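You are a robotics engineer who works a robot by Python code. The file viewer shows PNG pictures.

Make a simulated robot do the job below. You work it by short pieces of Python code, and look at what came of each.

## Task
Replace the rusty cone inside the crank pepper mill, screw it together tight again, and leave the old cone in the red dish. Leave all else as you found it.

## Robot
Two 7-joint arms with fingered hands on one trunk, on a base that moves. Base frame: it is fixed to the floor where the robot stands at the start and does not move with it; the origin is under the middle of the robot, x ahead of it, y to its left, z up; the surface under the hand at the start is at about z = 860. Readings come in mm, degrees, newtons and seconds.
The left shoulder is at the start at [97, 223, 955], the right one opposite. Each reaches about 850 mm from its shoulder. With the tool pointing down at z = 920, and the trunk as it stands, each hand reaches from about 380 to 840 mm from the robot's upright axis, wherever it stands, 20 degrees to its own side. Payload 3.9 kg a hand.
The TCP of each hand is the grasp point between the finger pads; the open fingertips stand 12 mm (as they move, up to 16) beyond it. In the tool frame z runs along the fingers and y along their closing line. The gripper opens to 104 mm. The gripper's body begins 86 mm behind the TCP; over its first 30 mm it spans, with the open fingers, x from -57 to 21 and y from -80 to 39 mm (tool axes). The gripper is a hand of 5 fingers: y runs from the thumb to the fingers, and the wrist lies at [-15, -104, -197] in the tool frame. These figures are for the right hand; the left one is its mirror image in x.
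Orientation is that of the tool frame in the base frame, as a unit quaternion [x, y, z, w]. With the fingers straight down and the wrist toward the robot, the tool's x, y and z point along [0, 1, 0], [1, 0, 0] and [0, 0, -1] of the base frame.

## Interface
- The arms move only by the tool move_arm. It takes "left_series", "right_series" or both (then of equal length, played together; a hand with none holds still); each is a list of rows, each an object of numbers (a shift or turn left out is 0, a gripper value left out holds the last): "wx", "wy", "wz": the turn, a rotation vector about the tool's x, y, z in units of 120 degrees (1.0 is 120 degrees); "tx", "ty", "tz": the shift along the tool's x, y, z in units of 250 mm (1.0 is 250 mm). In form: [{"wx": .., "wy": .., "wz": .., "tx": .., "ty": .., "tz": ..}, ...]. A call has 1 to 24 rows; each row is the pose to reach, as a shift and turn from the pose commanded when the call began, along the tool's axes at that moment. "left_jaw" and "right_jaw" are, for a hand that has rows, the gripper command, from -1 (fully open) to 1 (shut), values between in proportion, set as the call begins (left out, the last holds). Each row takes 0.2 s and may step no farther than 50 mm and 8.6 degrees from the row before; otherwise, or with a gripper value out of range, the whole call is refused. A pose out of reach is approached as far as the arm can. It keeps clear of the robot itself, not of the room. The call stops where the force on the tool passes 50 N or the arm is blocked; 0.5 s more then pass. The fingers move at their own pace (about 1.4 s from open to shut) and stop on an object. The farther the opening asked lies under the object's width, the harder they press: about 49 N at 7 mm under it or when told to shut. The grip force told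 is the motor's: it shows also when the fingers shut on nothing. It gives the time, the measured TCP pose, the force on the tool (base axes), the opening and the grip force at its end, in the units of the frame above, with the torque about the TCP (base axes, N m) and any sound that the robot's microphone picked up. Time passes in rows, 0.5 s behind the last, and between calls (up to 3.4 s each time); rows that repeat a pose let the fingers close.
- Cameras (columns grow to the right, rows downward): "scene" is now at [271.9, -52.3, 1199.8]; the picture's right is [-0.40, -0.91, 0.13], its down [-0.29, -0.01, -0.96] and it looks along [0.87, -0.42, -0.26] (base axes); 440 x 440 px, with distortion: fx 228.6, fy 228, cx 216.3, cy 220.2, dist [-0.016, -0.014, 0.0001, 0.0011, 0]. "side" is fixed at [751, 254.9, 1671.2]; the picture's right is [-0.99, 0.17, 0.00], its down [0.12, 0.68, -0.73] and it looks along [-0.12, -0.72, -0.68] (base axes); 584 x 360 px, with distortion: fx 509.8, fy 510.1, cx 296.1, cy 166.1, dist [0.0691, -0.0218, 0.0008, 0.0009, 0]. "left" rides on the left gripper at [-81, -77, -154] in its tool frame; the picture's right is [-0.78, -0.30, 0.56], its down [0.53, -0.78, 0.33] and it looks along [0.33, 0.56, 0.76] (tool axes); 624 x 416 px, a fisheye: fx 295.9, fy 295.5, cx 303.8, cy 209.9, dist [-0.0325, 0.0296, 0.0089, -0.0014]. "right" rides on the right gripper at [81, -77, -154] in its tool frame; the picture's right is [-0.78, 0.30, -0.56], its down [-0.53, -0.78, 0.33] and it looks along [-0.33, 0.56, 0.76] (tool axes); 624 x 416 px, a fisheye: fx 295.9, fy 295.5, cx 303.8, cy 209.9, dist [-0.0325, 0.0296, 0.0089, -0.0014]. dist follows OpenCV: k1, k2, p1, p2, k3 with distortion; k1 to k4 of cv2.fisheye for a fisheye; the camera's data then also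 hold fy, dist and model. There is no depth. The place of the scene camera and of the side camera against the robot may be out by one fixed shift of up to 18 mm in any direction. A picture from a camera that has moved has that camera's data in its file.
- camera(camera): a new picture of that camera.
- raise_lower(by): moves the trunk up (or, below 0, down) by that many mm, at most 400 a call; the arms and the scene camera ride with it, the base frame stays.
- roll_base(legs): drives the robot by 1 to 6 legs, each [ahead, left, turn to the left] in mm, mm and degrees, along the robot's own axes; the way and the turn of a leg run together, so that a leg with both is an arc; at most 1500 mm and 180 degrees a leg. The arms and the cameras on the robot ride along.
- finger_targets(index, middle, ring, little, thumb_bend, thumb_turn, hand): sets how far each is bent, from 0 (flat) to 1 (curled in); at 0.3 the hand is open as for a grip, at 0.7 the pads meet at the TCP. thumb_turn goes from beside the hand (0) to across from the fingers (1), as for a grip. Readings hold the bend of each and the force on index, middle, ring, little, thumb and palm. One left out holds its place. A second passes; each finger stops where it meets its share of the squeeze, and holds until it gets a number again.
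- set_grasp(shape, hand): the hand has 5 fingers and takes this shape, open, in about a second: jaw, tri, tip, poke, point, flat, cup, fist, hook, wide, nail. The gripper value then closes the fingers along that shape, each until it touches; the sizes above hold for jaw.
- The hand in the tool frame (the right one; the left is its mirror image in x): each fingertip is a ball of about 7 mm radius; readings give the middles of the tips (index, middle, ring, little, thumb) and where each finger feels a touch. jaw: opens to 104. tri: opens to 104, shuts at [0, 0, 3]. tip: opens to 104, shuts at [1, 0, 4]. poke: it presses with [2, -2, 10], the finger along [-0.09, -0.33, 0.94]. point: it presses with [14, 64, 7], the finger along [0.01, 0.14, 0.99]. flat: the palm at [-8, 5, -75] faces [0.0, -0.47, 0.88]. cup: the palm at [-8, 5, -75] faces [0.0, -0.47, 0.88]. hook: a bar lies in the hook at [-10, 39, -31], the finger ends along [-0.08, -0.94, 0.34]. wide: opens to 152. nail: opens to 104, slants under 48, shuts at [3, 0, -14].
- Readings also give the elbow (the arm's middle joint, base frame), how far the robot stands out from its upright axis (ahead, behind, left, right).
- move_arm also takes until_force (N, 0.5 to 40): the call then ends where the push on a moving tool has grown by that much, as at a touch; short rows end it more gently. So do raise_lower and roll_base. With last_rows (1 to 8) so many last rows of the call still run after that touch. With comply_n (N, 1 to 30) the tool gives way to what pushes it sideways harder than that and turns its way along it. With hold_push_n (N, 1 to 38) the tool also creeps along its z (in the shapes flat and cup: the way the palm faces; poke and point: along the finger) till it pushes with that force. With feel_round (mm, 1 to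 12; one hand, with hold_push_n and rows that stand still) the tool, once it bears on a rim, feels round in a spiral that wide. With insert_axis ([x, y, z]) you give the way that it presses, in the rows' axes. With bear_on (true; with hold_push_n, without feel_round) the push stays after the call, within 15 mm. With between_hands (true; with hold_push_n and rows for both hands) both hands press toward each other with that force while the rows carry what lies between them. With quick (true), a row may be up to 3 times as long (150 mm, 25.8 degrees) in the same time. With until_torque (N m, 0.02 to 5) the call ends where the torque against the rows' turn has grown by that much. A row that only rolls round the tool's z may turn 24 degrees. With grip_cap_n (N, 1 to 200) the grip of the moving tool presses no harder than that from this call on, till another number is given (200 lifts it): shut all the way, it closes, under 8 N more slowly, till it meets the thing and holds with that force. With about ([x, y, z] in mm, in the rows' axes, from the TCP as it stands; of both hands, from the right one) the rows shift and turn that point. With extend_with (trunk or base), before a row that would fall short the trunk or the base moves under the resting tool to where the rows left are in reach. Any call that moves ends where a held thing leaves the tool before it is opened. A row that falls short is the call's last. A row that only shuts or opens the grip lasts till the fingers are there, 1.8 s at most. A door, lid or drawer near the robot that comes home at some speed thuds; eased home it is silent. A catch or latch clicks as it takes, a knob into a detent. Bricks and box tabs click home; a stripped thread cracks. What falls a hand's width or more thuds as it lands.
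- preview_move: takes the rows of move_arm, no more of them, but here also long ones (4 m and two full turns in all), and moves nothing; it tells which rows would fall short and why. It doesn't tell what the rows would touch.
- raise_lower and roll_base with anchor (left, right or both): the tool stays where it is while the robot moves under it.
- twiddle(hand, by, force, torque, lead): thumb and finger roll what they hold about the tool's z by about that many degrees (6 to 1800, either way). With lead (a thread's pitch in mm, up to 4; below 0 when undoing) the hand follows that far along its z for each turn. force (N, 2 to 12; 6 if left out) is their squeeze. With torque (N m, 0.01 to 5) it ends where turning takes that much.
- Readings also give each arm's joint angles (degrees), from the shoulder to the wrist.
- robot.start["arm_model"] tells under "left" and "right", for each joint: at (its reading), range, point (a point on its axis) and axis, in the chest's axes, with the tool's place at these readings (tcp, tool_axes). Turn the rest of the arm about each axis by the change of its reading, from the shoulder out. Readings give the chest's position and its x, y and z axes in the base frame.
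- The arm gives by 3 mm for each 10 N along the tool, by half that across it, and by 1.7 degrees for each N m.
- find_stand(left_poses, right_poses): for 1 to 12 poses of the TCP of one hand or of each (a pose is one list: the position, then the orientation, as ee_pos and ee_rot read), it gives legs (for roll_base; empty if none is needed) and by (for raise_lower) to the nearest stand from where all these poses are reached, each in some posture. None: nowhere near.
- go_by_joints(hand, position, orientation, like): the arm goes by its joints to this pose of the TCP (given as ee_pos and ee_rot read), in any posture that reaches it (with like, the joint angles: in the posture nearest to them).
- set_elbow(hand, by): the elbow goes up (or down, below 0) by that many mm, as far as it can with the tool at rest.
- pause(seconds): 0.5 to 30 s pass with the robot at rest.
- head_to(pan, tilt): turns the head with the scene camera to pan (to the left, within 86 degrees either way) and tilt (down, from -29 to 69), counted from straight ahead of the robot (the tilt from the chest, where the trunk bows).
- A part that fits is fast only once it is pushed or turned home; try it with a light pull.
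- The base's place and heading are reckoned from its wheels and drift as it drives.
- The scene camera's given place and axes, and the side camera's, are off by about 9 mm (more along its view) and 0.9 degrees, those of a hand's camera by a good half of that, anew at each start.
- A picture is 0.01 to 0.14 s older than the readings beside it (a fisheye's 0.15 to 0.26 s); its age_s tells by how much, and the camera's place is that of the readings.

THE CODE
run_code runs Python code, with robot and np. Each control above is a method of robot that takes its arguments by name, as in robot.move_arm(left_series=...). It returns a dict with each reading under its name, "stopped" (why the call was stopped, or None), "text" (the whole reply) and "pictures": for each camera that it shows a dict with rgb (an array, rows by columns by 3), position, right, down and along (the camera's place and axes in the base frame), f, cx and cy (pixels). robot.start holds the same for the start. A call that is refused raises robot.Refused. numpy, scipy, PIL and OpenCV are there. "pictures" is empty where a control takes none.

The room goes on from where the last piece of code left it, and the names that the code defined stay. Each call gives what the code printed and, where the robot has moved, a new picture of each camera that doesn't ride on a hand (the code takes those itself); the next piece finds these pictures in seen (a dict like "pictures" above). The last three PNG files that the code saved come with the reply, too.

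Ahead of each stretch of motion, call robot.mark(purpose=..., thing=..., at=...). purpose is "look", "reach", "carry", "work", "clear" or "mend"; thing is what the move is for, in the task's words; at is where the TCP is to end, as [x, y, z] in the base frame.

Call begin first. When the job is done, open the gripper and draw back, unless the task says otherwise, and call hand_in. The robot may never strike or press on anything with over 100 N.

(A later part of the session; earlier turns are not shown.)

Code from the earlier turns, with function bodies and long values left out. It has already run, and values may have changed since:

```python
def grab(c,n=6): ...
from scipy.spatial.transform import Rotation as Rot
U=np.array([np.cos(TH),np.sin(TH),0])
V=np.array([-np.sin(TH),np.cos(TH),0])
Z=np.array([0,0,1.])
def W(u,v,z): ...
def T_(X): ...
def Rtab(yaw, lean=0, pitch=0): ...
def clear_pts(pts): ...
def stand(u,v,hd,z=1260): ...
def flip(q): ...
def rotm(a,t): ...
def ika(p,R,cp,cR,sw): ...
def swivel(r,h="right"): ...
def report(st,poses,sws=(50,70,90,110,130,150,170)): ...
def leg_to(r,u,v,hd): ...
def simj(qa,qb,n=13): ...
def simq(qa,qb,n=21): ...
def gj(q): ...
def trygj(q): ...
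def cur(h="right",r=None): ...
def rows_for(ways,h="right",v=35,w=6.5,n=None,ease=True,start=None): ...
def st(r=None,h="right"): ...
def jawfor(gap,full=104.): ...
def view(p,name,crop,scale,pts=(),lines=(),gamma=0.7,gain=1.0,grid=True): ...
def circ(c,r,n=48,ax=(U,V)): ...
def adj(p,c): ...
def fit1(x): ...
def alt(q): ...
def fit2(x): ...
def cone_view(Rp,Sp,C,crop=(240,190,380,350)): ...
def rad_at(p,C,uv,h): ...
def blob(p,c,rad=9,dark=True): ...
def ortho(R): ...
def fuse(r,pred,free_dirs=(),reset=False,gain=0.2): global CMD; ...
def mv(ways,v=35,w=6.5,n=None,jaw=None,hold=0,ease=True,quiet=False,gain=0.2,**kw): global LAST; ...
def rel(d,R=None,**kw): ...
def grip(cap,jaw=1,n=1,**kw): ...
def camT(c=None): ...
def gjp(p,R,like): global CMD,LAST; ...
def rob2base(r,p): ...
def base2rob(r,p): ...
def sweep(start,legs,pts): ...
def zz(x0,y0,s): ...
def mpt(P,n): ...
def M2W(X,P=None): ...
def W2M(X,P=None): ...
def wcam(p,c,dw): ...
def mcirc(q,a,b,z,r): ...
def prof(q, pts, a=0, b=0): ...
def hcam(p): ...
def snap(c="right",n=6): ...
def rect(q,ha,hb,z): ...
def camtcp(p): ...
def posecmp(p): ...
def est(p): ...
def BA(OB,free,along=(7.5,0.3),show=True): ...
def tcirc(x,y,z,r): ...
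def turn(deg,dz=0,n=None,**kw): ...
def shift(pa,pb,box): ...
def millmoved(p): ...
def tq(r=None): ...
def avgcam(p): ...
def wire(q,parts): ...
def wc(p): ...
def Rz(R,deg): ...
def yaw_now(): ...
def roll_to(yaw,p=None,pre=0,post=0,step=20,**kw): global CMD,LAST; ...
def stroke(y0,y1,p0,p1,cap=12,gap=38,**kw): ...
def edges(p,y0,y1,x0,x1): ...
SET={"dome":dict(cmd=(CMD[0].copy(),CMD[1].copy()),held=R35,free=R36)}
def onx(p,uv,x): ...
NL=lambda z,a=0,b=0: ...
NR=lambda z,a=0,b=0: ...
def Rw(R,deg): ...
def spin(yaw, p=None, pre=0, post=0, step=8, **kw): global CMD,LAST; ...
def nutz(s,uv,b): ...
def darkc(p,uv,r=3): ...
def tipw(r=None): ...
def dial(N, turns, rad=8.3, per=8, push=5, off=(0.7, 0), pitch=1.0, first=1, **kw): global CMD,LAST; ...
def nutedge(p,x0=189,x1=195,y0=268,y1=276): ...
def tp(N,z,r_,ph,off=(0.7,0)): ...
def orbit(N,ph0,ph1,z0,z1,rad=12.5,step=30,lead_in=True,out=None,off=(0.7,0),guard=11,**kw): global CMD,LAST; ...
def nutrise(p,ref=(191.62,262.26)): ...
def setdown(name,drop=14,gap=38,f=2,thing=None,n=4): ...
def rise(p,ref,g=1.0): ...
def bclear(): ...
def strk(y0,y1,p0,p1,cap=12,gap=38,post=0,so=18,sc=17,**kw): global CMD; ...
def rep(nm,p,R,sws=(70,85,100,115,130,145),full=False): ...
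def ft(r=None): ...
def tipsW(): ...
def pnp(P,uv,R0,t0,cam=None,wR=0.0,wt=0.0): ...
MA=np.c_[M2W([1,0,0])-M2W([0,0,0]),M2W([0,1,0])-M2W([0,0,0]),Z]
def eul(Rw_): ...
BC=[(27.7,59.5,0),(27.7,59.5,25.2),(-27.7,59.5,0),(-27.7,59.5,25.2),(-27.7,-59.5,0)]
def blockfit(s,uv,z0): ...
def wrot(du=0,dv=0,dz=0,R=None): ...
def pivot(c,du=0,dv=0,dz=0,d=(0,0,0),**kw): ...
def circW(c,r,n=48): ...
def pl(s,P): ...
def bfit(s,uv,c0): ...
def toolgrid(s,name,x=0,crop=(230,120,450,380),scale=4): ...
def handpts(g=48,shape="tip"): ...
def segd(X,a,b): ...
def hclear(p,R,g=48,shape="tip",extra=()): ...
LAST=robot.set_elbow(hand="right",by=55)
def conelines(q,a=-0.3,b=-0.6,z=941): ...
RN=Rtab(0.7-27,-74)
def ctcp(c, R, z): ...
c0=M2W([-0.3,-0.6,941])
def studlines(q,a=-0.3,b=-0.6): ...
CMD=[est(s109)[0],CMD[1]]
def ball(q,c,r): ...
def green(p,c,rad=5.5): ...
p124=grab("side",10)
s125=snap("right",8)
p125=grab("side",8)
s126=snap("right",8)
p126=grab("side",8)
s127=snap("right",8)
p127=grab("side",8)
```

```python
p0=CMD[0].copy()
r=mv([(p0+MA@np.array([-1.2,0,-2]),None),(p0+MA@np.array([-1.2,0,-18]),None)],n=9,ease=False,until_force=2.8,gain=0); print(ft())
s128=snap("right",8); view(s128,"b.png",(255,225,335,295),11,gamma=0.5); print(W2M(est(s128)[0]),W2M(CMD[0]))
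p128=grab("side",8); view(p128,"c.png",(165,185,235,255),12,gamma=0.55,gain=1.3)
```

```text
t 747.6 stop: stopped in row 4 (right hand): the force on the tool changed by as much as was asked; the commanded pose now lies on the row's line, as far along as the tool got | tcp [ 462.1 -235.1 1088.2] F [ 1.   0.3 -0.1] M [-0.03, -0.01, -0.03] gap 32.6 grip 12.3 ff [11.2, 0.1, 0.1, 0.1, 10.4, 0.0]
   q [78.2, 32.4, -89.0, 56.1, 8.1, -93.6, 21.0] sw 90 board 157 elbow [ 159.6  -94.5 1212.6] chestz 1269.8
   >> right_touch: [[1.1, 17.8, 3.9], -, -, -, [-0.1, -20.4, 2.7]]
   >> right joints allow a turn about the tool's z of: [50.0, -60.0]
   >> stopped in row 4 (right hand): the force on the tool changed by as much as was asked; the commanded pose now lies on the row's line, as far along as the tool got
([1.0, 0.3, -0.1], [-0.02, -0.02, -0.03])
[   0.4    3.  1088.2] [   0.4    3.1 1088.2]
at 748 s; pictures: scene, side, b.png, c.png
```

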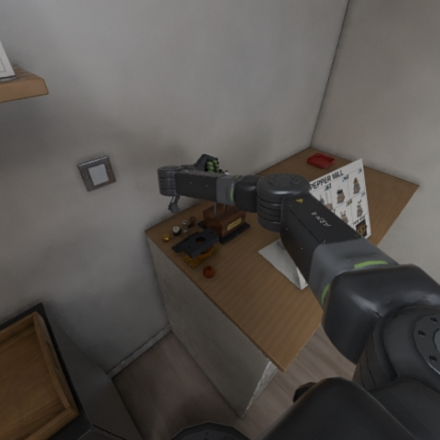

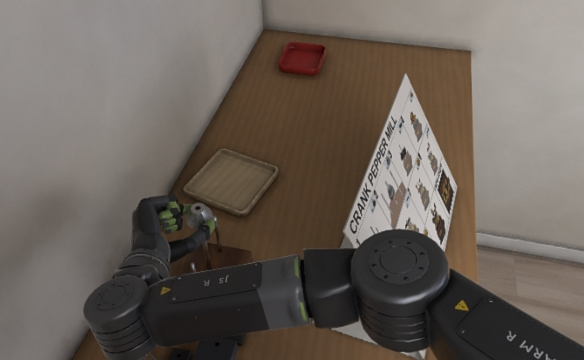

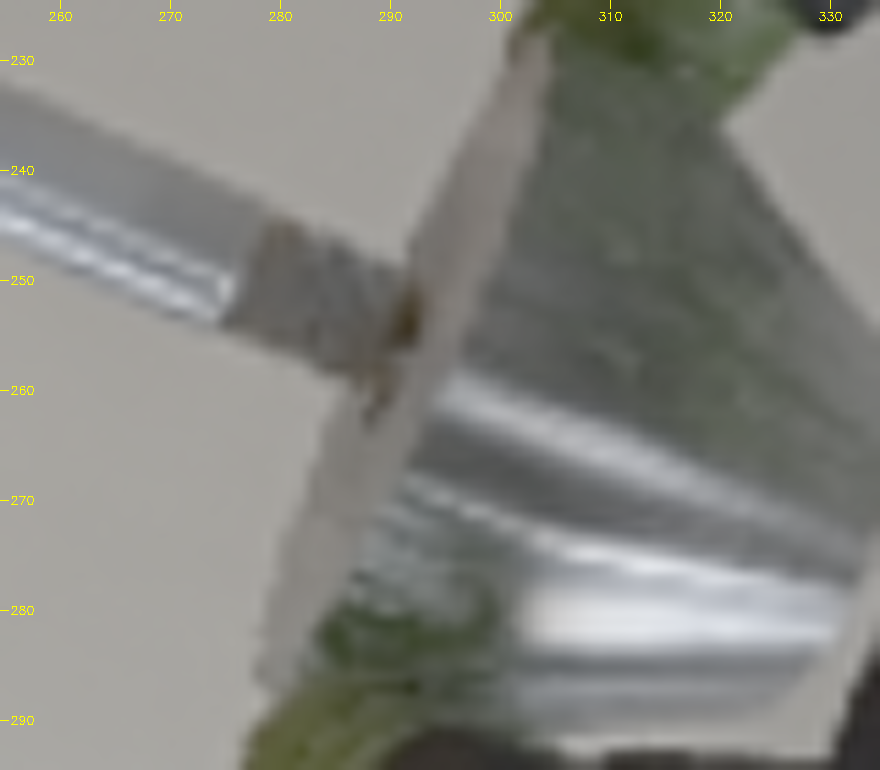

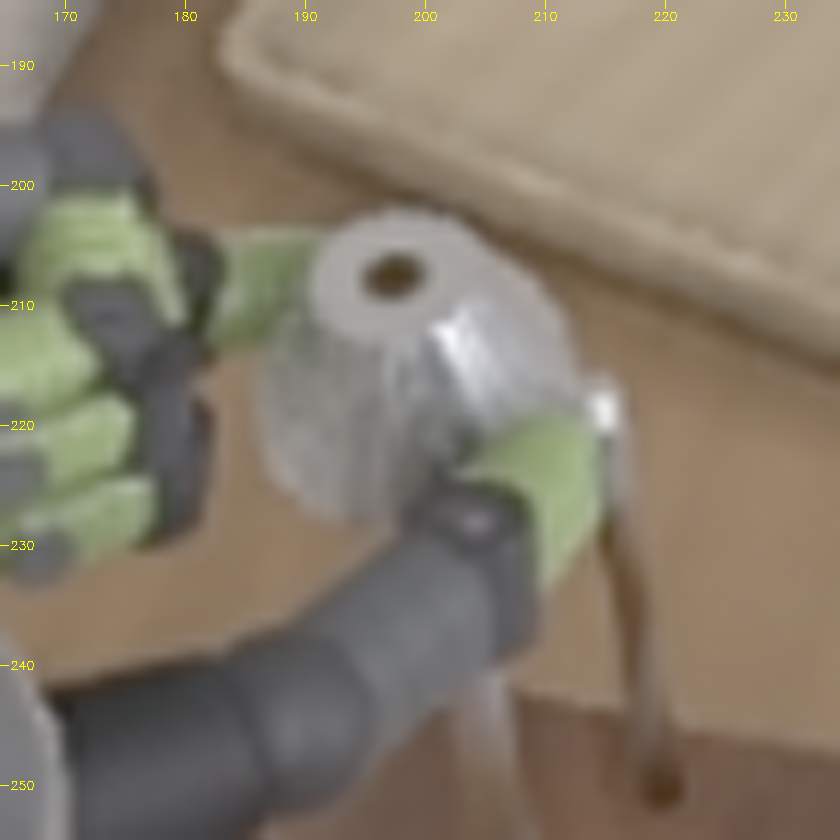

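```python
def dn(): return (CMD[1].T@(-Z)).tolist()
p0=CMD[0].copy(); d=MA@np.array([0.8,0.6,0])
r=mv([(p0+d*3.4,None)],n=7,ease=False,gain=0,hold_push_n=1.0,insert_axis=dn()); print(ft())
s129=snap("right",8); view(s129,"b.png",(255,225,335,295),11,gamma=0.5); print(W2M(est(s129)[0]),W2M(CMD[0]))
p129=grab("side",8); view(p129,"c.png",(165,185,235,255),12,gamma=0.55,gain=1.3); print(darkc(p128,(197,207),4),darkc(p129,(196.5,208),4))
```

```text
t 749.4 stop: None | tcp [ 465.1 -232.7 1089.2] F [-1.3 -0.6  0.3] M [-0.03, 0.01, 0.0] gap 32.5 grip 11.9 ff [10.9, 0.0, 0.1, 0.1, 10.9, 0.0]
   q [78.2, 31.7, -88.9, 55.3, 8.0, -93.5, 21.0] sw 90 board 160 elbow [ 162.7  -92.  1211.5] chestz 1269.8
   >> right_touch: [[1.0, 16.6, 3.9], -, -, -, [-1.3, -21.1, 3.6]]
   >> right joints allow a turn about the tool's z of: [50.0, -60.0]
([-1.3, -0.6, 0.3], [-0.03, -0.0, 0.0])
[   3.4    5.4 1088.2] [   3.1    5.1 1089.2]
[197.4 207.6] [195.  209.3]
at 749 s; pictures: scene, side, b.png, c.png
```

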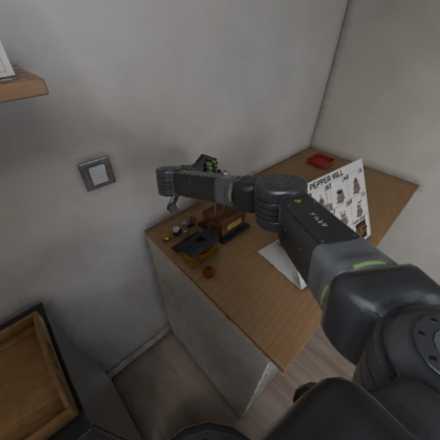

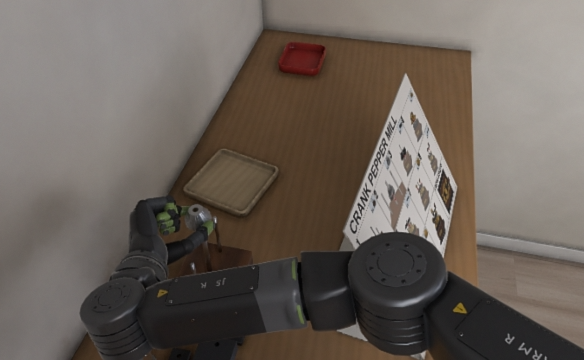

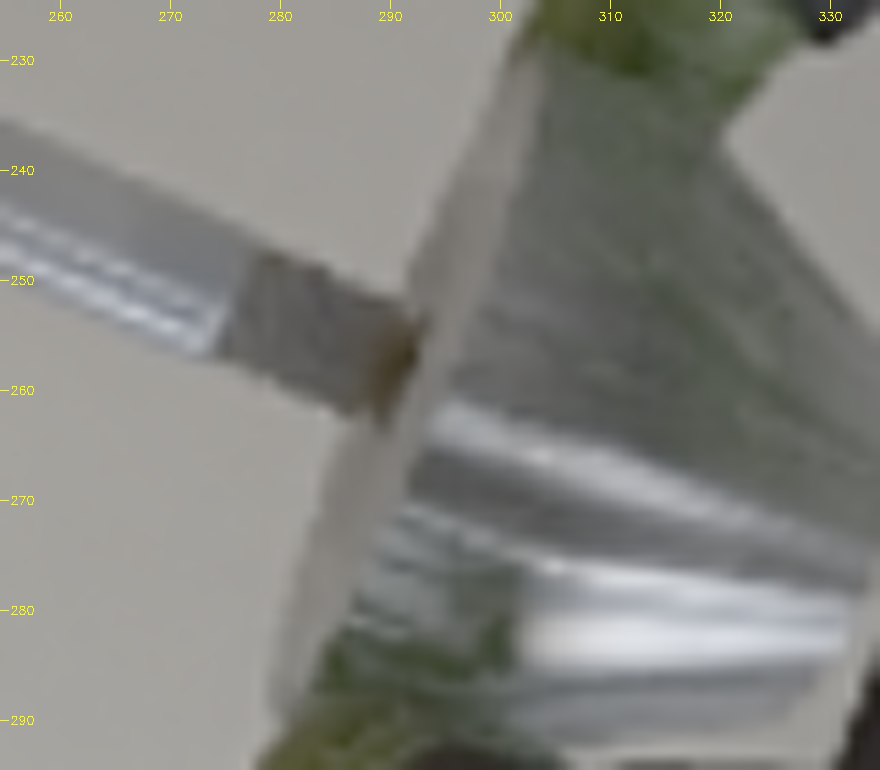

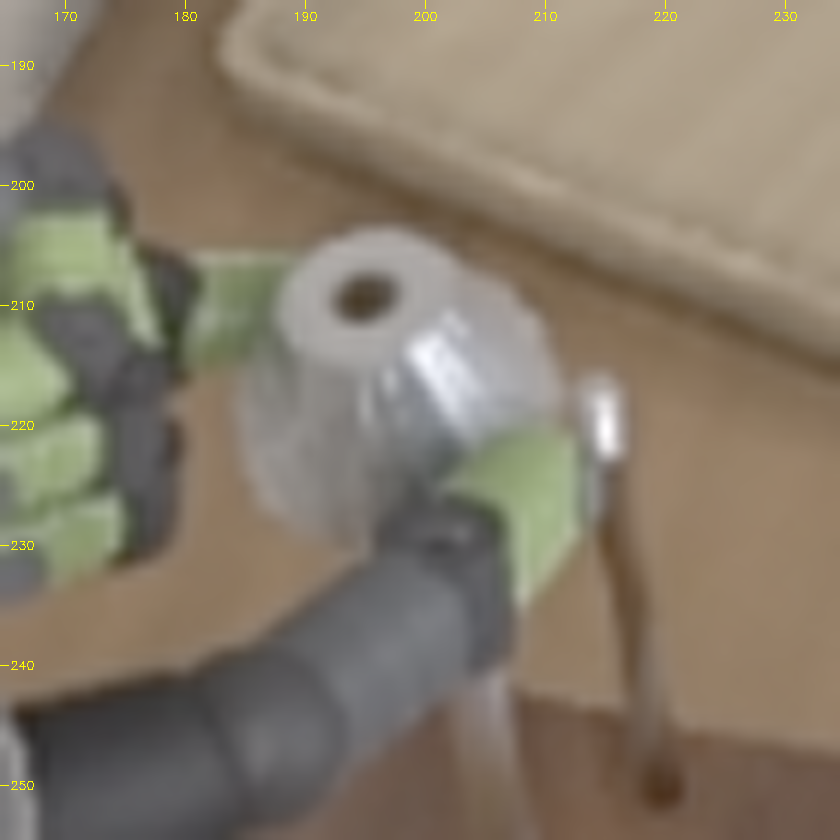

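```python
p0=CMD[0].copy()
r=mv([(p0+MA@np.array([-1.0,-2.8,0]),None)],n=7,ease=False,gain=0,hold_push_n=1.2,insert_axis=dn()); print(ft())
s130=snap("right",8); view(s130,"b.png",(255,225,335,295),11,gamma=0.5); print(W2M(est(s130)[0]),W2M(CMD[0]))
p130=grab("side",8); view(p130,"c.png",(165,185,235,255),12,gamma=0.55,gain=1.3); print(darkc(p130,(196,208.5),4))
```

```text
t 751.3 stop: None | tcp [ 463.  -234.8 1088.4] F [-0.4 -1.1 -1. ] M [-0.01, -0.01, -0.02] gap 31.9 grip 11.9 ff [10.9, 0.0, 0.0, 0.0, 11.1, 0.1]
   q [78.1, 32.0, -88.8, 55.4, 8.0, -93.3, 20.9] sw 90 board 158 elbow [ 159.6  -92.5 1208.1] chestz 1269.8
   >> right_touch: [[0.5, 16.8, 3.7], -, -, -, [0.0, -20.7, 3.7]]
   >> right joints allow a turn about the tool's z of: [50.0, -60.0]
([-0.4, -1.1, -1.0], [-0.01, -0.01, -0.02])
[   1.5    3.6 1088.3] [   2.1    2.3 1088.4]
[196.9 208.3]
at 751 s; pictures: scene, side, b.png, c.png
```

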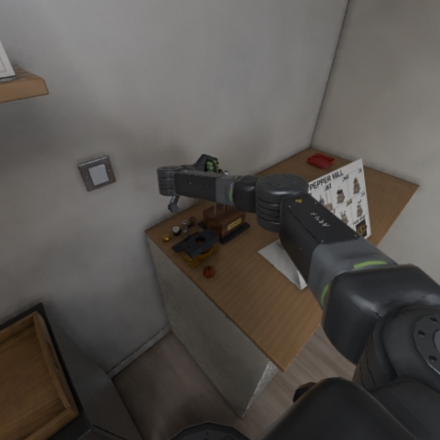

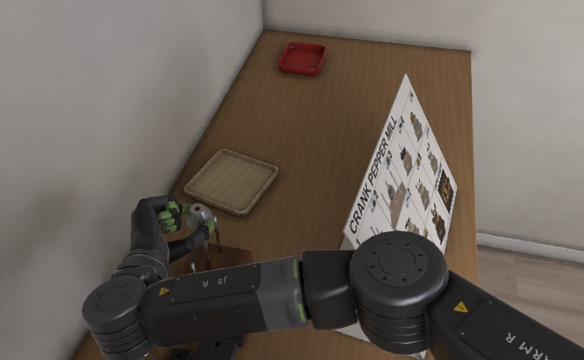

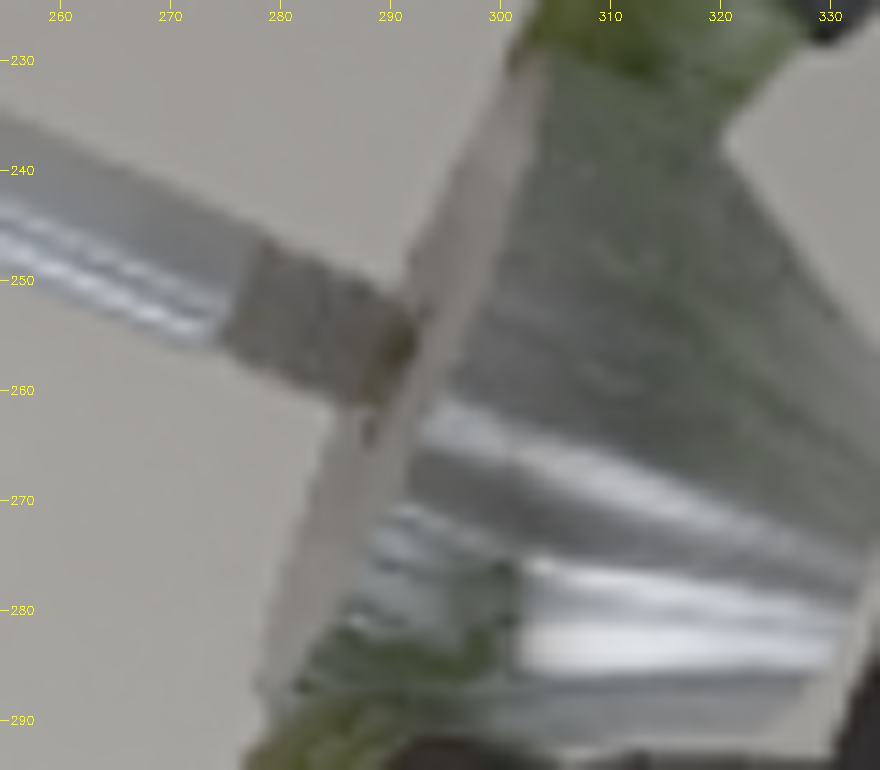

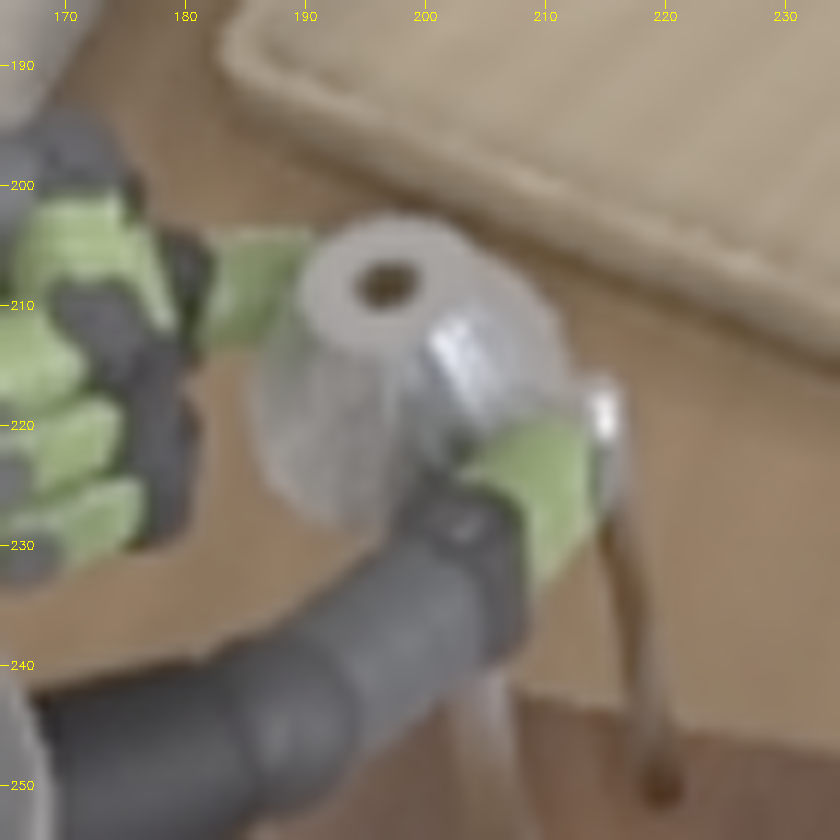

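```python
def spiral(c,r0,r1,turns,n,ph=0):
    P=[]
    for i in range(1,n+1):
        t=i/n; r_=r0+(r1-r0)*t; an=ph+2*np.pi*turns*t
        P.append(c+MA@np.array([r_*np.cos(an),r_*np.sin(an),0]))
    return P
def mvrows(P,R=None,**kw):
    global LAST
    p0,R0=CMD; rows=[]
    for i,p in enumerate(P):
        t=R0.T@(p-p0)/250; wv=np.zeros(3) if R is None else Rot.from_matrix(R0.T@R[i]).as_rotvec(degrees=True)/120
        rows.append(dict(tx=float(t[0]),ty=float(t[1]),tz=float(t[2]),wx=float(wv[0]),wy=float(wv[1]),wz=float(wv[2])))
    r=robot.move_arm(right_series=rows,**kw); LAST=r
    free=[R0@np.array(kw.get("insert_axis",[0,0,1.]))] if "hold_push_n" in kw else []
    fuse(r,(P[-1],R0 if R is None else R[-1]),free,bool(r["stopped"]),0); st(r); return r
c=CMD[0]+MA@np.array([0.6,0.3,0])
P=[c+MA@np.array([0.8,0,0]),c+MA@np.array([1.4,0,0])]+spiral(c,1.4,1.9,1,10)+[c]
r=mvrows(P,hold_push_n=2.5,insert_axis=dn()); print(ft())
s131=snap("right",8); view(s131,"b.png",(255,225,335,295),11,gamma=0.5); print(W2M(est(s131)[0]),W2M(CMD[0]))
p131=grab("side",8); view(p131,"c.png",(165,185,235,255),12,gamma=0.55,gain=1.3); print(darkc(p131,(196.5,208.5),4))
```

```text
t 754.4 stop: None | tcp [ 466.  -236.  1077.7] F [-0.5 -0.6 -1.4] M [-0.01, -0.01, 0.0] gap 31.4 grip 12.0 ff [10.8, 0.0, 0.0, 0.0, 10.7, 0.0]
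   q [77.2, 31.6, -88.6, 54.4, 7.6, -92.6, 21.6] sw 90 board 157 elbow [ 160.1  -91.4 1207.6] chestz 1269.8
   >> right_touch: [[0.8, 17.5, 4.4], -, -, -, [-0.3, -20.2, 2.7]]
   >> right joints allow a turn about the tool's z of: [40.0, -60.0]
([-0.5, -0.6, -1.4], [-0.01, -0.01, 0.0])
[   3.6    2.4 1077.2] [   2.7    2.6 1077.7]
[197.2 211.9]
at 754 s; pictures: scene, side, b.png, c.png
```

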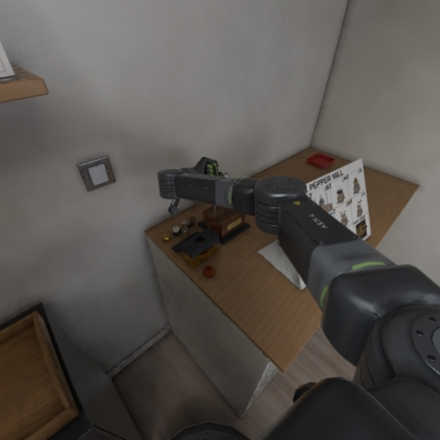

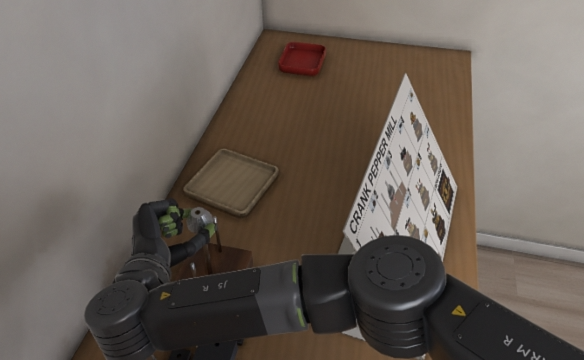

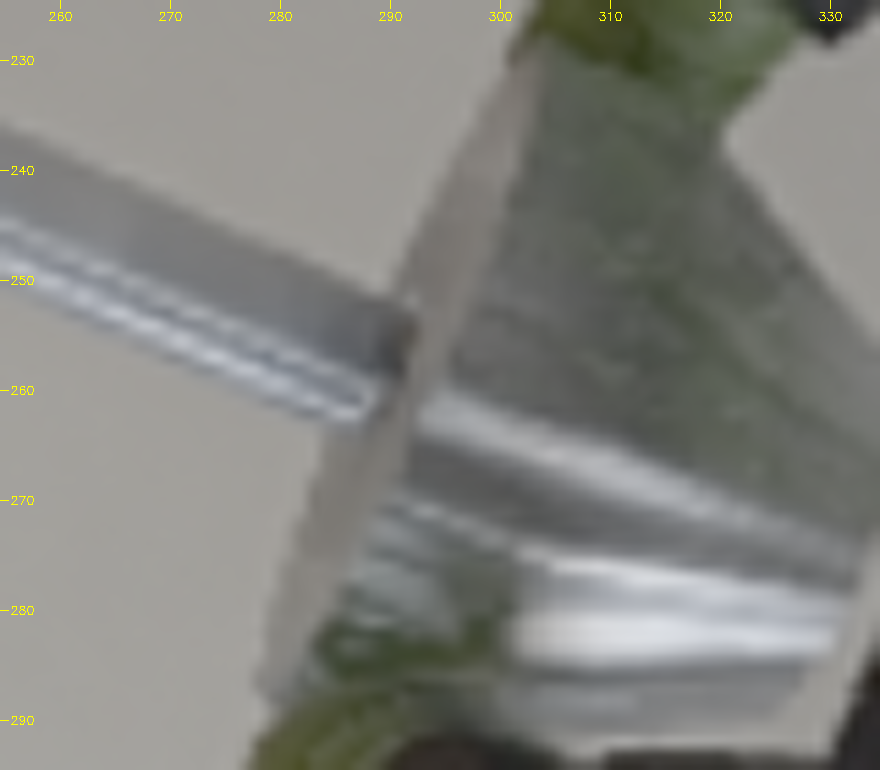

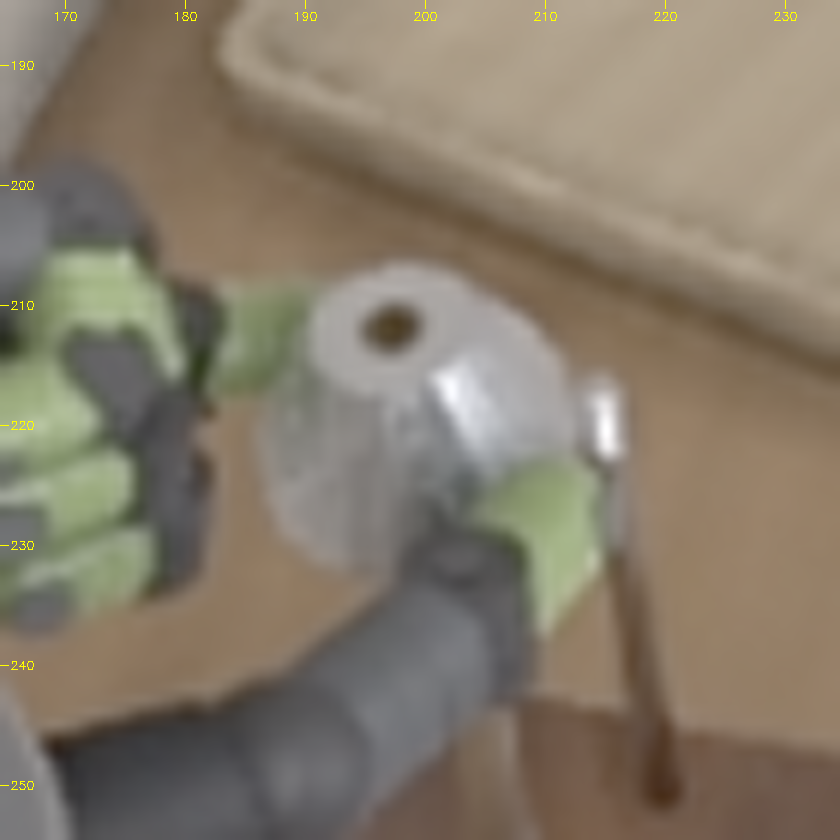

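```python
robot.mark(purpose="carry",thing="new cone",at=ctcp(c0,RN,948).tolist())
r=rel(MA@np.array([0.3,0.8,-105]),n=21,ease=False,until_force=3.5); print(ft(),LAST["right_touch"])
s132=snap("right",6); view(s132,"b.png",(220,190,360,320),6,gamma=0.5); print(W2M(est(s132)[0]),W2M(CMD[0]))
```

```text
t 759.1 stop: None | tcp [ 464.2 -236.6  974.3] F [-0.9 -2.5  0. ] M [0.0, 0.0, 0.02] gap 31.4 grip 11.8 ff [11.6, 0.0, 0.0, 0.1, 9.8, 0.0]
   q [67.6, 23.0, -88.5, 37.3, 3.9, -83.1, 29.8] sw 89 board 179 elbow [ 169.1  -47.1 1152.9] chestz 1269.8
   >> right_touch: [[0.5, 17.6, 4.8], -, -, -, [0.5, -20.3, 3.1]]
   >> right joints allow a turn about the tool's z of: [20.0, -50.0]
([-0.9, -2.5, 0.0], [0.0, 0.0, 0.02]) [[0.5, 17.6, 4.8], None, None, None, [0.5, -20.3, 3.1]]
[  2.2   2.3 973.3] [  3.    3.4 972.7]
at 759 s; pictures: scene, side, b.png
```

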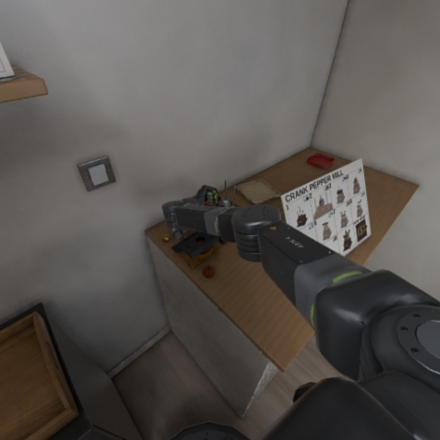

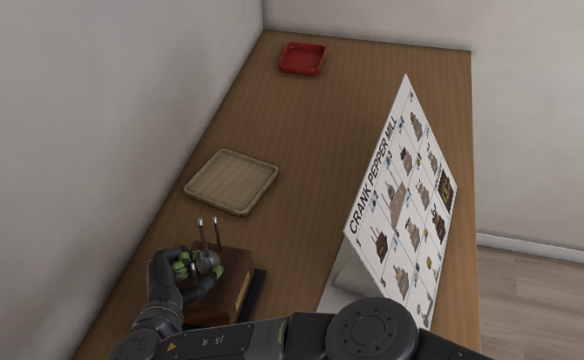

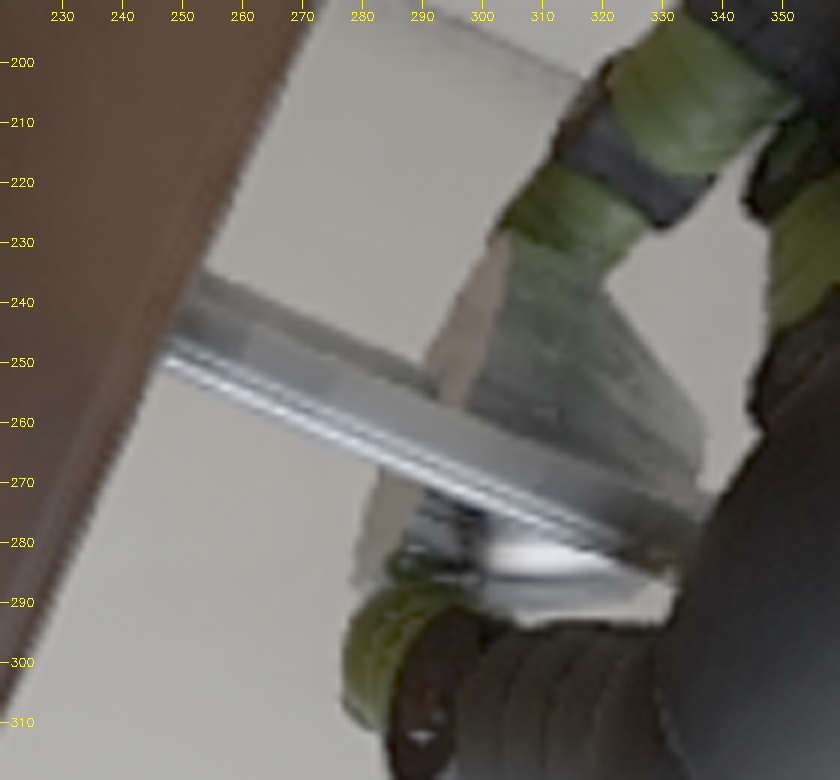

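```python
r=rel(MA@np.array([-0.2,-1.6,-31]),n=8,ease=False,until_force=3); print(ft(),LAST["right_touch"],W2M(cur()[0]))
if r["stopped"] and cur()[0][2]<953:
    robot.mark(purpose="clear",thing="new cone",at=(CMD[0]+Z*150).tolist())
    grip(None,jaw=jawfor(48),n=1); print(ft())
s133=snap("right",6); view(s133,"b.png",(260,200,380,340),6,gamma=0.5)
p133=grab("side",8); view(p133,"c.png",(160,215,245,305),10,gamma=0.55,gain=1.3); print(darkc(p133,(208,263),3) )
```

```text
t 761.4 stop: stopped in row 8 (right hand): the force on the tool changed by as much as was asked; the commanded pose now lies on the row's line, as far along as the tool got | tcp [ 463.5 -235.4  947.7] F [ 0.1 -3.8  0.7] M [0.02, -0.04, -0.02] gap 31.4 grip 11.7 ff [12.1, 0.0, 0.1, 0.0, 10.3, 0.0]
   q [65.4, 19.2, -88.3, 29.5, 2.9, -78.8, 31.6] sw 89 board 195 elbow [ 173.2  -24.7 1139.2] chestz 1269.8
   >> right_touch: [[1.0, 18.0, 4.1], -, -, -, [-0.3, -20.3, 3.1]]
   >> right joints allow a turn about the tool's z of: [10.0, -40.0]
   >> stopped in row 8 (right hand): the force on the tool changed by as much as was asked; the commanded pose now lies on the row's line, as far along as the tool got
([0.1, -3.8, 0.7], [0.03, -0.03, -0.02]) [[1.0, 18.0, 4.1], None, None, None, [-0.3, -20.3, 3.1]] [  1.8   2.7 947.7]
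t 763.7 stop: None | tcp [ 464.3 -234.5  948.1] F [-0.3  0.1  1. ] M [0.03, -0.03, -0.02] gap 47.4 grip 0.0 ff [0.1, 0.0, 0.0, 0.0, 0.4, 0.0]
   q [65.5, 19.0, -88.2, 29.0, 2.9, -78.5, 31.6] sw 89 board 197 elbow [ 174.1  -26.4 1140.2] chestz 1270.6
   >> right_touch: [-, -, -, -, [7.2, -32.7, 4.9]]
   >> right joints allow a turn about the tool's z of: [10.0, -40.0]
   tips [0.0, 31.7, 4.9] [0.0, -33.0, 3.0]
([-0.3, 0.1, 1.0], [0.04, -0.02, -0.02])
[208.1 263.6]
at 764 s; pictures: scene, side, b.png, c.png
```

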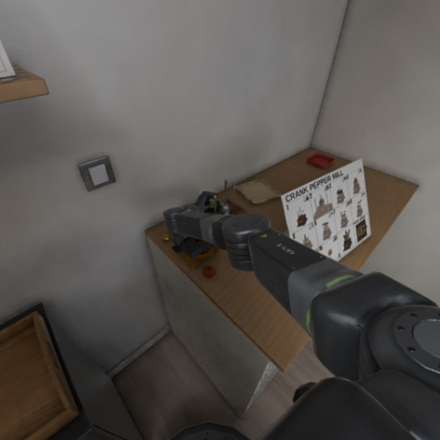

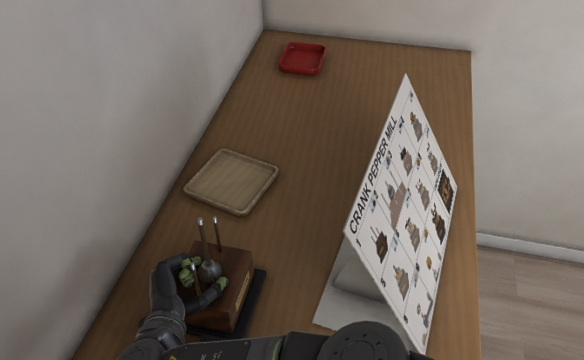

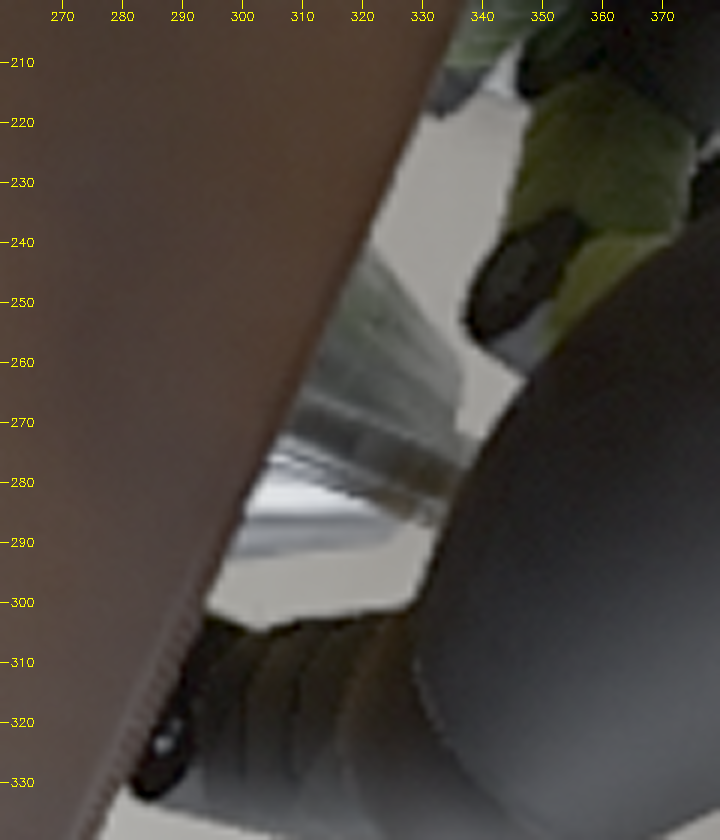

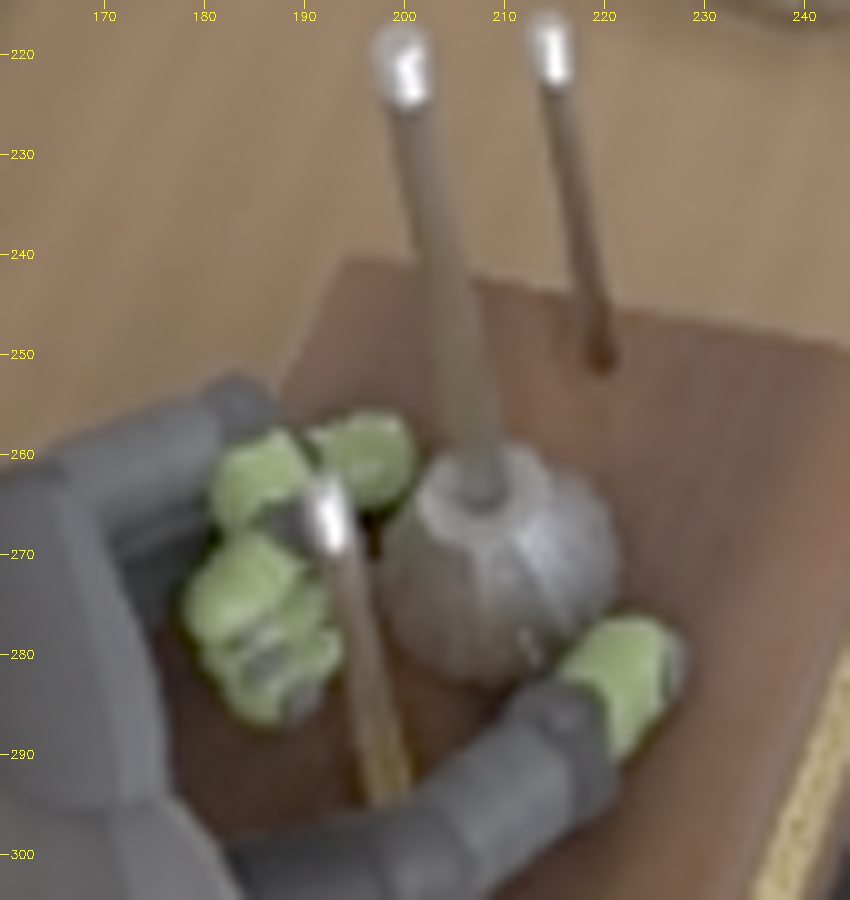

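```python
sp=SET["ring"]["free"]; 
RB2=Rtab(0.7,-54); BLK=W(406,-76.5,906)
pg=BLK+5.5*U+5.5*V+Z*15
p0=CMD[0].copy()
r=mv([(p0+Z*30,None),(p0+Z*104,None),(W(462,-190,1068),Rtab(-22,-70)),(W(425,-100,1030),Rtab(-6,-58))],v=28,w=5,gain=0.3,until_force=None) if False else mv([(p0+Z*30,None),(p0+Z*104,None),(W(462,-190,1068),Rtab(-22,-70)),(W(422,-95,1020),Rtab(-5,-57))],v=26,w=5,gain=0.3)
robot.mark(purpose="reach",thing="ring block of the pepper mill",at=pg.tolist())
LAST=robot.set_grasp(shape="jaw",hand="right")
r=mv([(pg+Z*60,RB2),(pg+Z*12,RB2)],v=24,jaw=jawfor(82),gain=0.3,hold=1)
s134=snap("right",8); view(s134,"b.png",(180,120,380,340),4.5,gamma=0.55); print(T_(est(s134)[0]),T_(CMD[0]),T_(pg))
```

```text
t 766.7 stop: None | tcp [ 421.7  -95.7 1021. ] F [ 0.   0.7 -0.2] M [0.01, 0.03, 0.0] gap 47.1 grip 0.1 ff [0.0, 0.0, 0.1, 0.0, 0.0, 0.0]
   q [67.7, 42.4, -82.1, 96.0, 9.5, -96.6, 30.6] sw 97 board 155 elbow [ 110.4 -138.2 1177.5] chestz 1271.2
   >> right joints allow a turn about the tool's z of: [120.0, -130.0]
t 769.3 stop: None | tcp [409.6 -71.8 933.5] F [-0.7 -0.2 -0.1] M [0.0, 0.02, 0.02] gap 81.2 grip 0.1 ff [0.0, 0.0, 0.1, 0.0, 0.0, 0.0]
   q [59.8, 41.6, -85.5, 95.2, 4.5, -88.3, 38.2] sw 95 board 150 elbow [  99.5 -133.1 1144.7] chestz 1269.8
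   >> right joints allow a turn about the tool's z of: [120.0, -140.0]
[409.8 -71.5 933.4] [410.9 -71.3 933.1] [411.5 -71.  921. ]
at 769 s; pictures: scene, side, b.png
```

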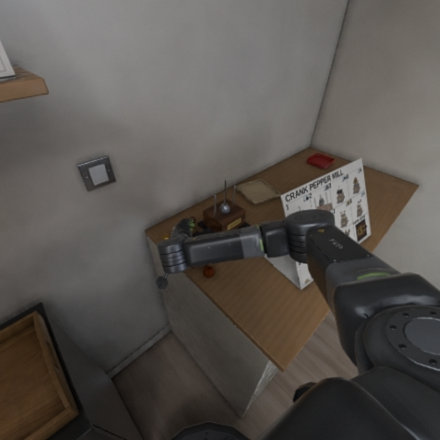

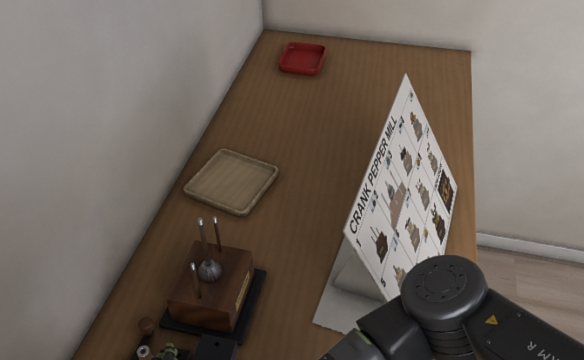

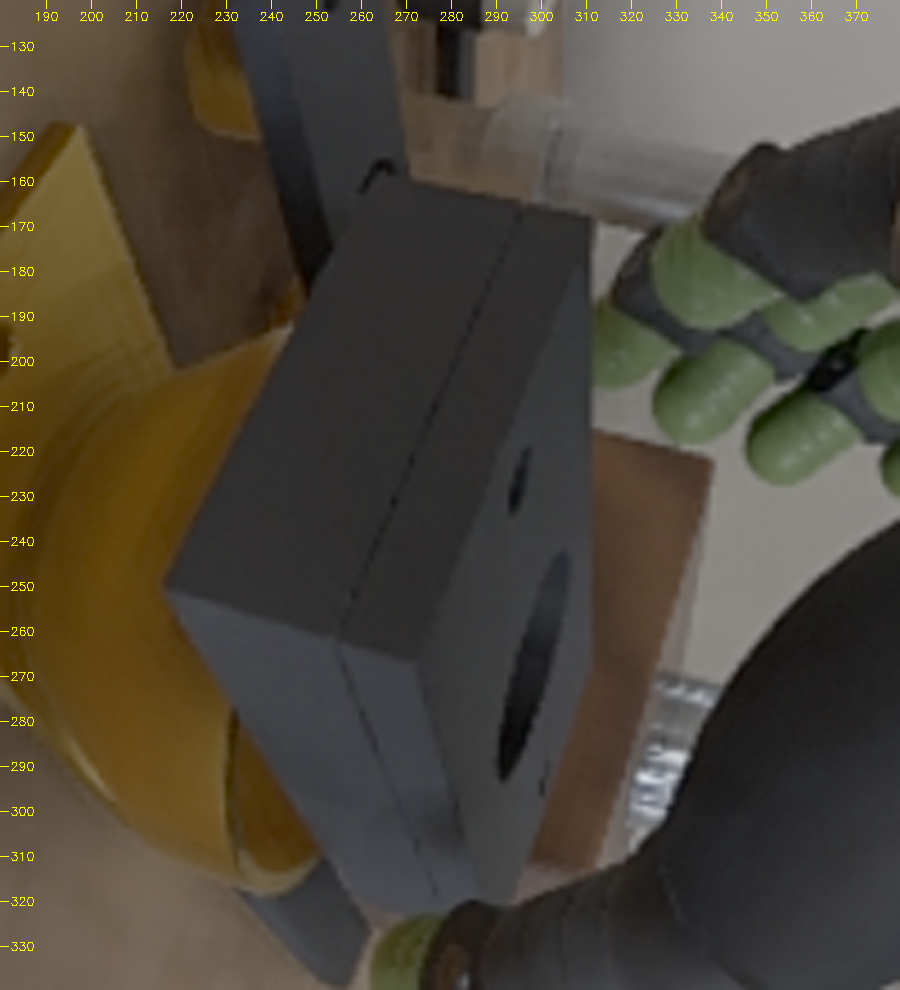

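```python
BC2=BC+[(27.7,-59.5,25.2)]
def bfit(s,uv,c0,quiet=False):
    p_,R_=est(s); R0=R_.T@MA; t0=R_.T@(c0-p_); idx=[i for i,u in enumerate(uv) if u is not None]
    R,t,e=pnp([BC2[i] for i in idx],[uv[i] for i in idx],R0,t0,wR=0.15,wt=0.1)
    print("err %.1f"%e,"origin T",T_(p_+R_@t),"M",W2M(p_+R_@t),"rot",eul(R_@R)); print("  tips in block",np.round((s["tips"][[0,1,4]]-t)@R,1).tolist(),"tcp",(-t)@R); return R,t
Rb,tb=bfit(s134,[(263.5,158),(310.7,167.5),(215.7,249.7),(272.5,266.5),None,(311.3,268)],BLK)
Rb,tb=bfit(s134,[(263.5,158),(310.7,167.5),(215.7,249.7),(272.5,266.5),None,None],BLK)
```

```text
err 0.4 origin T [406.2 -76.7 905.8] M [-53.6 162.1 905.8] rot [-0.4  0.3  0.3]
  tips in block [[51.8, 5.3, 20.9], [51.5, -5.1, 34.1], [-45.3, 2.3, 25.9]] tcp [ 3.6  5.  27.7]
err 0.1 origin T [405.2 -76.1 905.3] M [-54.6 162.8 905.3] rot [ 0.3  0.5 -0.4]
  tips in block [[52.7, 5.5, 21.6], [52.4, -4.7, 34.9], [-44.5, 1.4, 26.2]] tcp [ 4.4  4.7 28.2]
at 769 s; pictures: none, as the robot has not moved
```

```python
r=rel(1.3*U+0.4*V-12.9*Z,n=3,ease=False,until_force=2)
s135=snap("right",8); view(s135,"b.png",(200,140,360,320),5.5,gamma=0.5); print(T_(est(s135)[0]),T_(CMD[0]))
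```

```text
t 770.4 stop: None | tcp [413.2 -68.6 920.9] F [ 0.3 -0.6 -0.4] M [0.03, 0.01, -0.02] gap 81.2 grip 0.0 ff [0.0, 0.1, 0.1, 0.0, 0.0, 0.0]
   q [58.8, 40.4, -85.7, 93.1, 3.5, -87.3, 39.0] sw 95 board 150 elbow [ 102.5 -125.2 1133.4] chestz 1269.8
   >> right joints allow a turn about the tool's z of: [110.0, -140.0]
[413.3 -68.3 921. ] [412.2 -70.9 920.2]
at 770 s; pictures: scene, side, b.png
```

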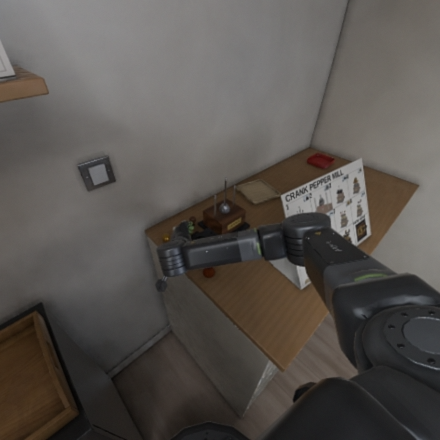

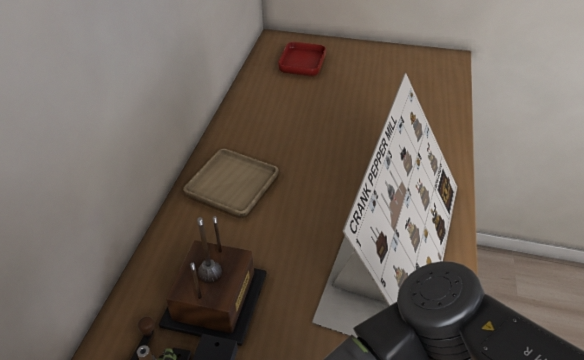

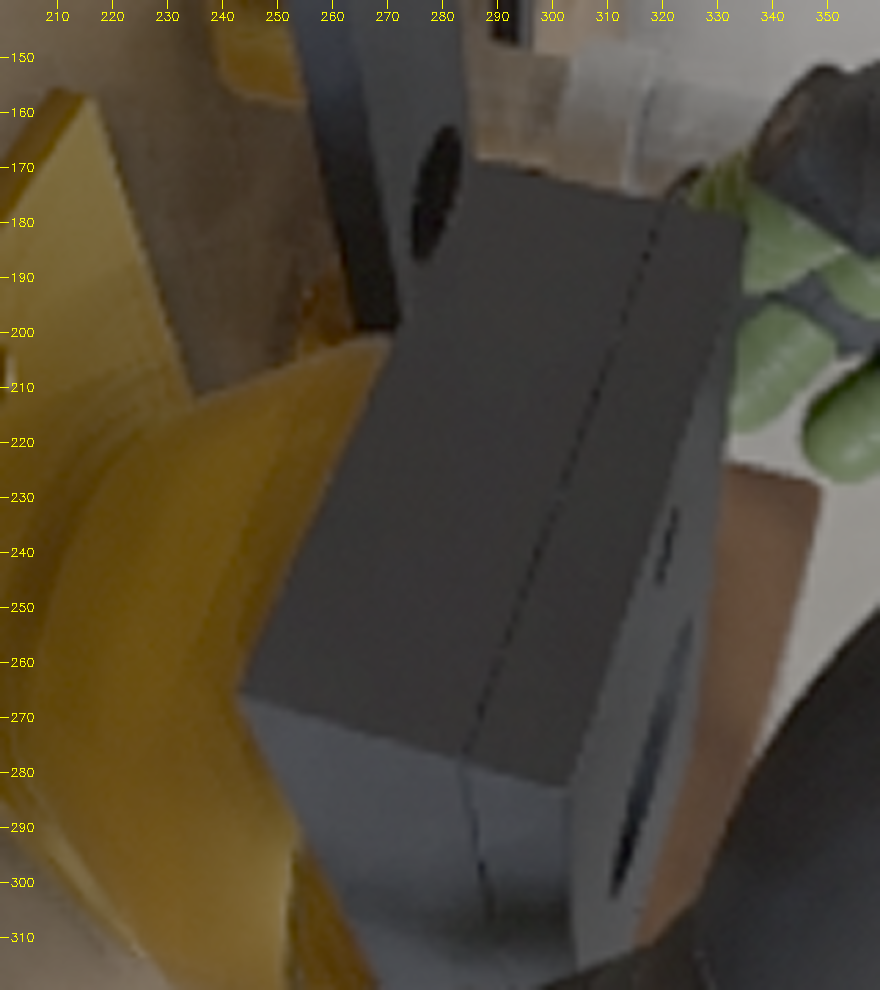

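```python
Rb,tb=bfit(s135,[(286,168.5),(335.3,179.5),(242.5,265.3),(303,282.7),None,None],BLK)
```

```text
err 0.1 origin T [405.8 -74.6 905.3] M [-54.  164.2 905.3] rot [ 1.   0.7 -0.6]
  tips in block [[55.5, 7.5, 9.2], [55.3, -2.5, 22.7], [-41.6, 2.9, 13.8]] tcp [ 7.3  6.5 15.7]
at 770 s; pictures: none, as the robot has not moved
```

```python
r=mv([(CMD[0]-1.5*U-1.5*V-0.9*Z,None)],n=1,hold=6,ease=False,gain=0,jaw=1,grip_cap_n=38); print(ft(),LAST["right_touch"],LAST["right_fingertips"])
s136=snap("right",8); view(s136,"b.png",(200,140,360,320),5.5,gamma=0.5)
```

```text
t 772.3 stop: None | tcp [411.7 -70.9 919.1] F [0.7 0.9 0.4] M [0.01, 0.06, 0.04] gap 46.5 grip 37.8 ff [18.9, 12.1, 0.0, 0.1, 30.1, 0.0]
   q [58.5, 40.9, -85.8, 93.3, 3.4, -87.0, 39.2] sw 95 board 150 elbow [ 100.3 -126.2 1136.5] chestz 1269.8
   >> right_touch: [[4.9, 28.3, 4.5], [-11.2, 27.8, 4.3], -, -, [0.0, -28.4, 2.9]]
   >> right joints allow a turn about the tool's z of: [110.0, -140.0]
([0.7, 0.9, 0.4], [-0.01, 0.06, 0.04]) [[4.9, 28.3, 4.5], [-11.2, 27.8, 4.3], None, None, [0.0, -28.4, 2.9]] [[6.1, 31.7, 3.9], [-11.1, 32.4, 3.7], [-27.0, 26.2, -0.6], [-43.1, 28.1, -11.9], [0.7, -33.2, 3.4]]
at 772 s; pictures: scene, side, b.png
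```

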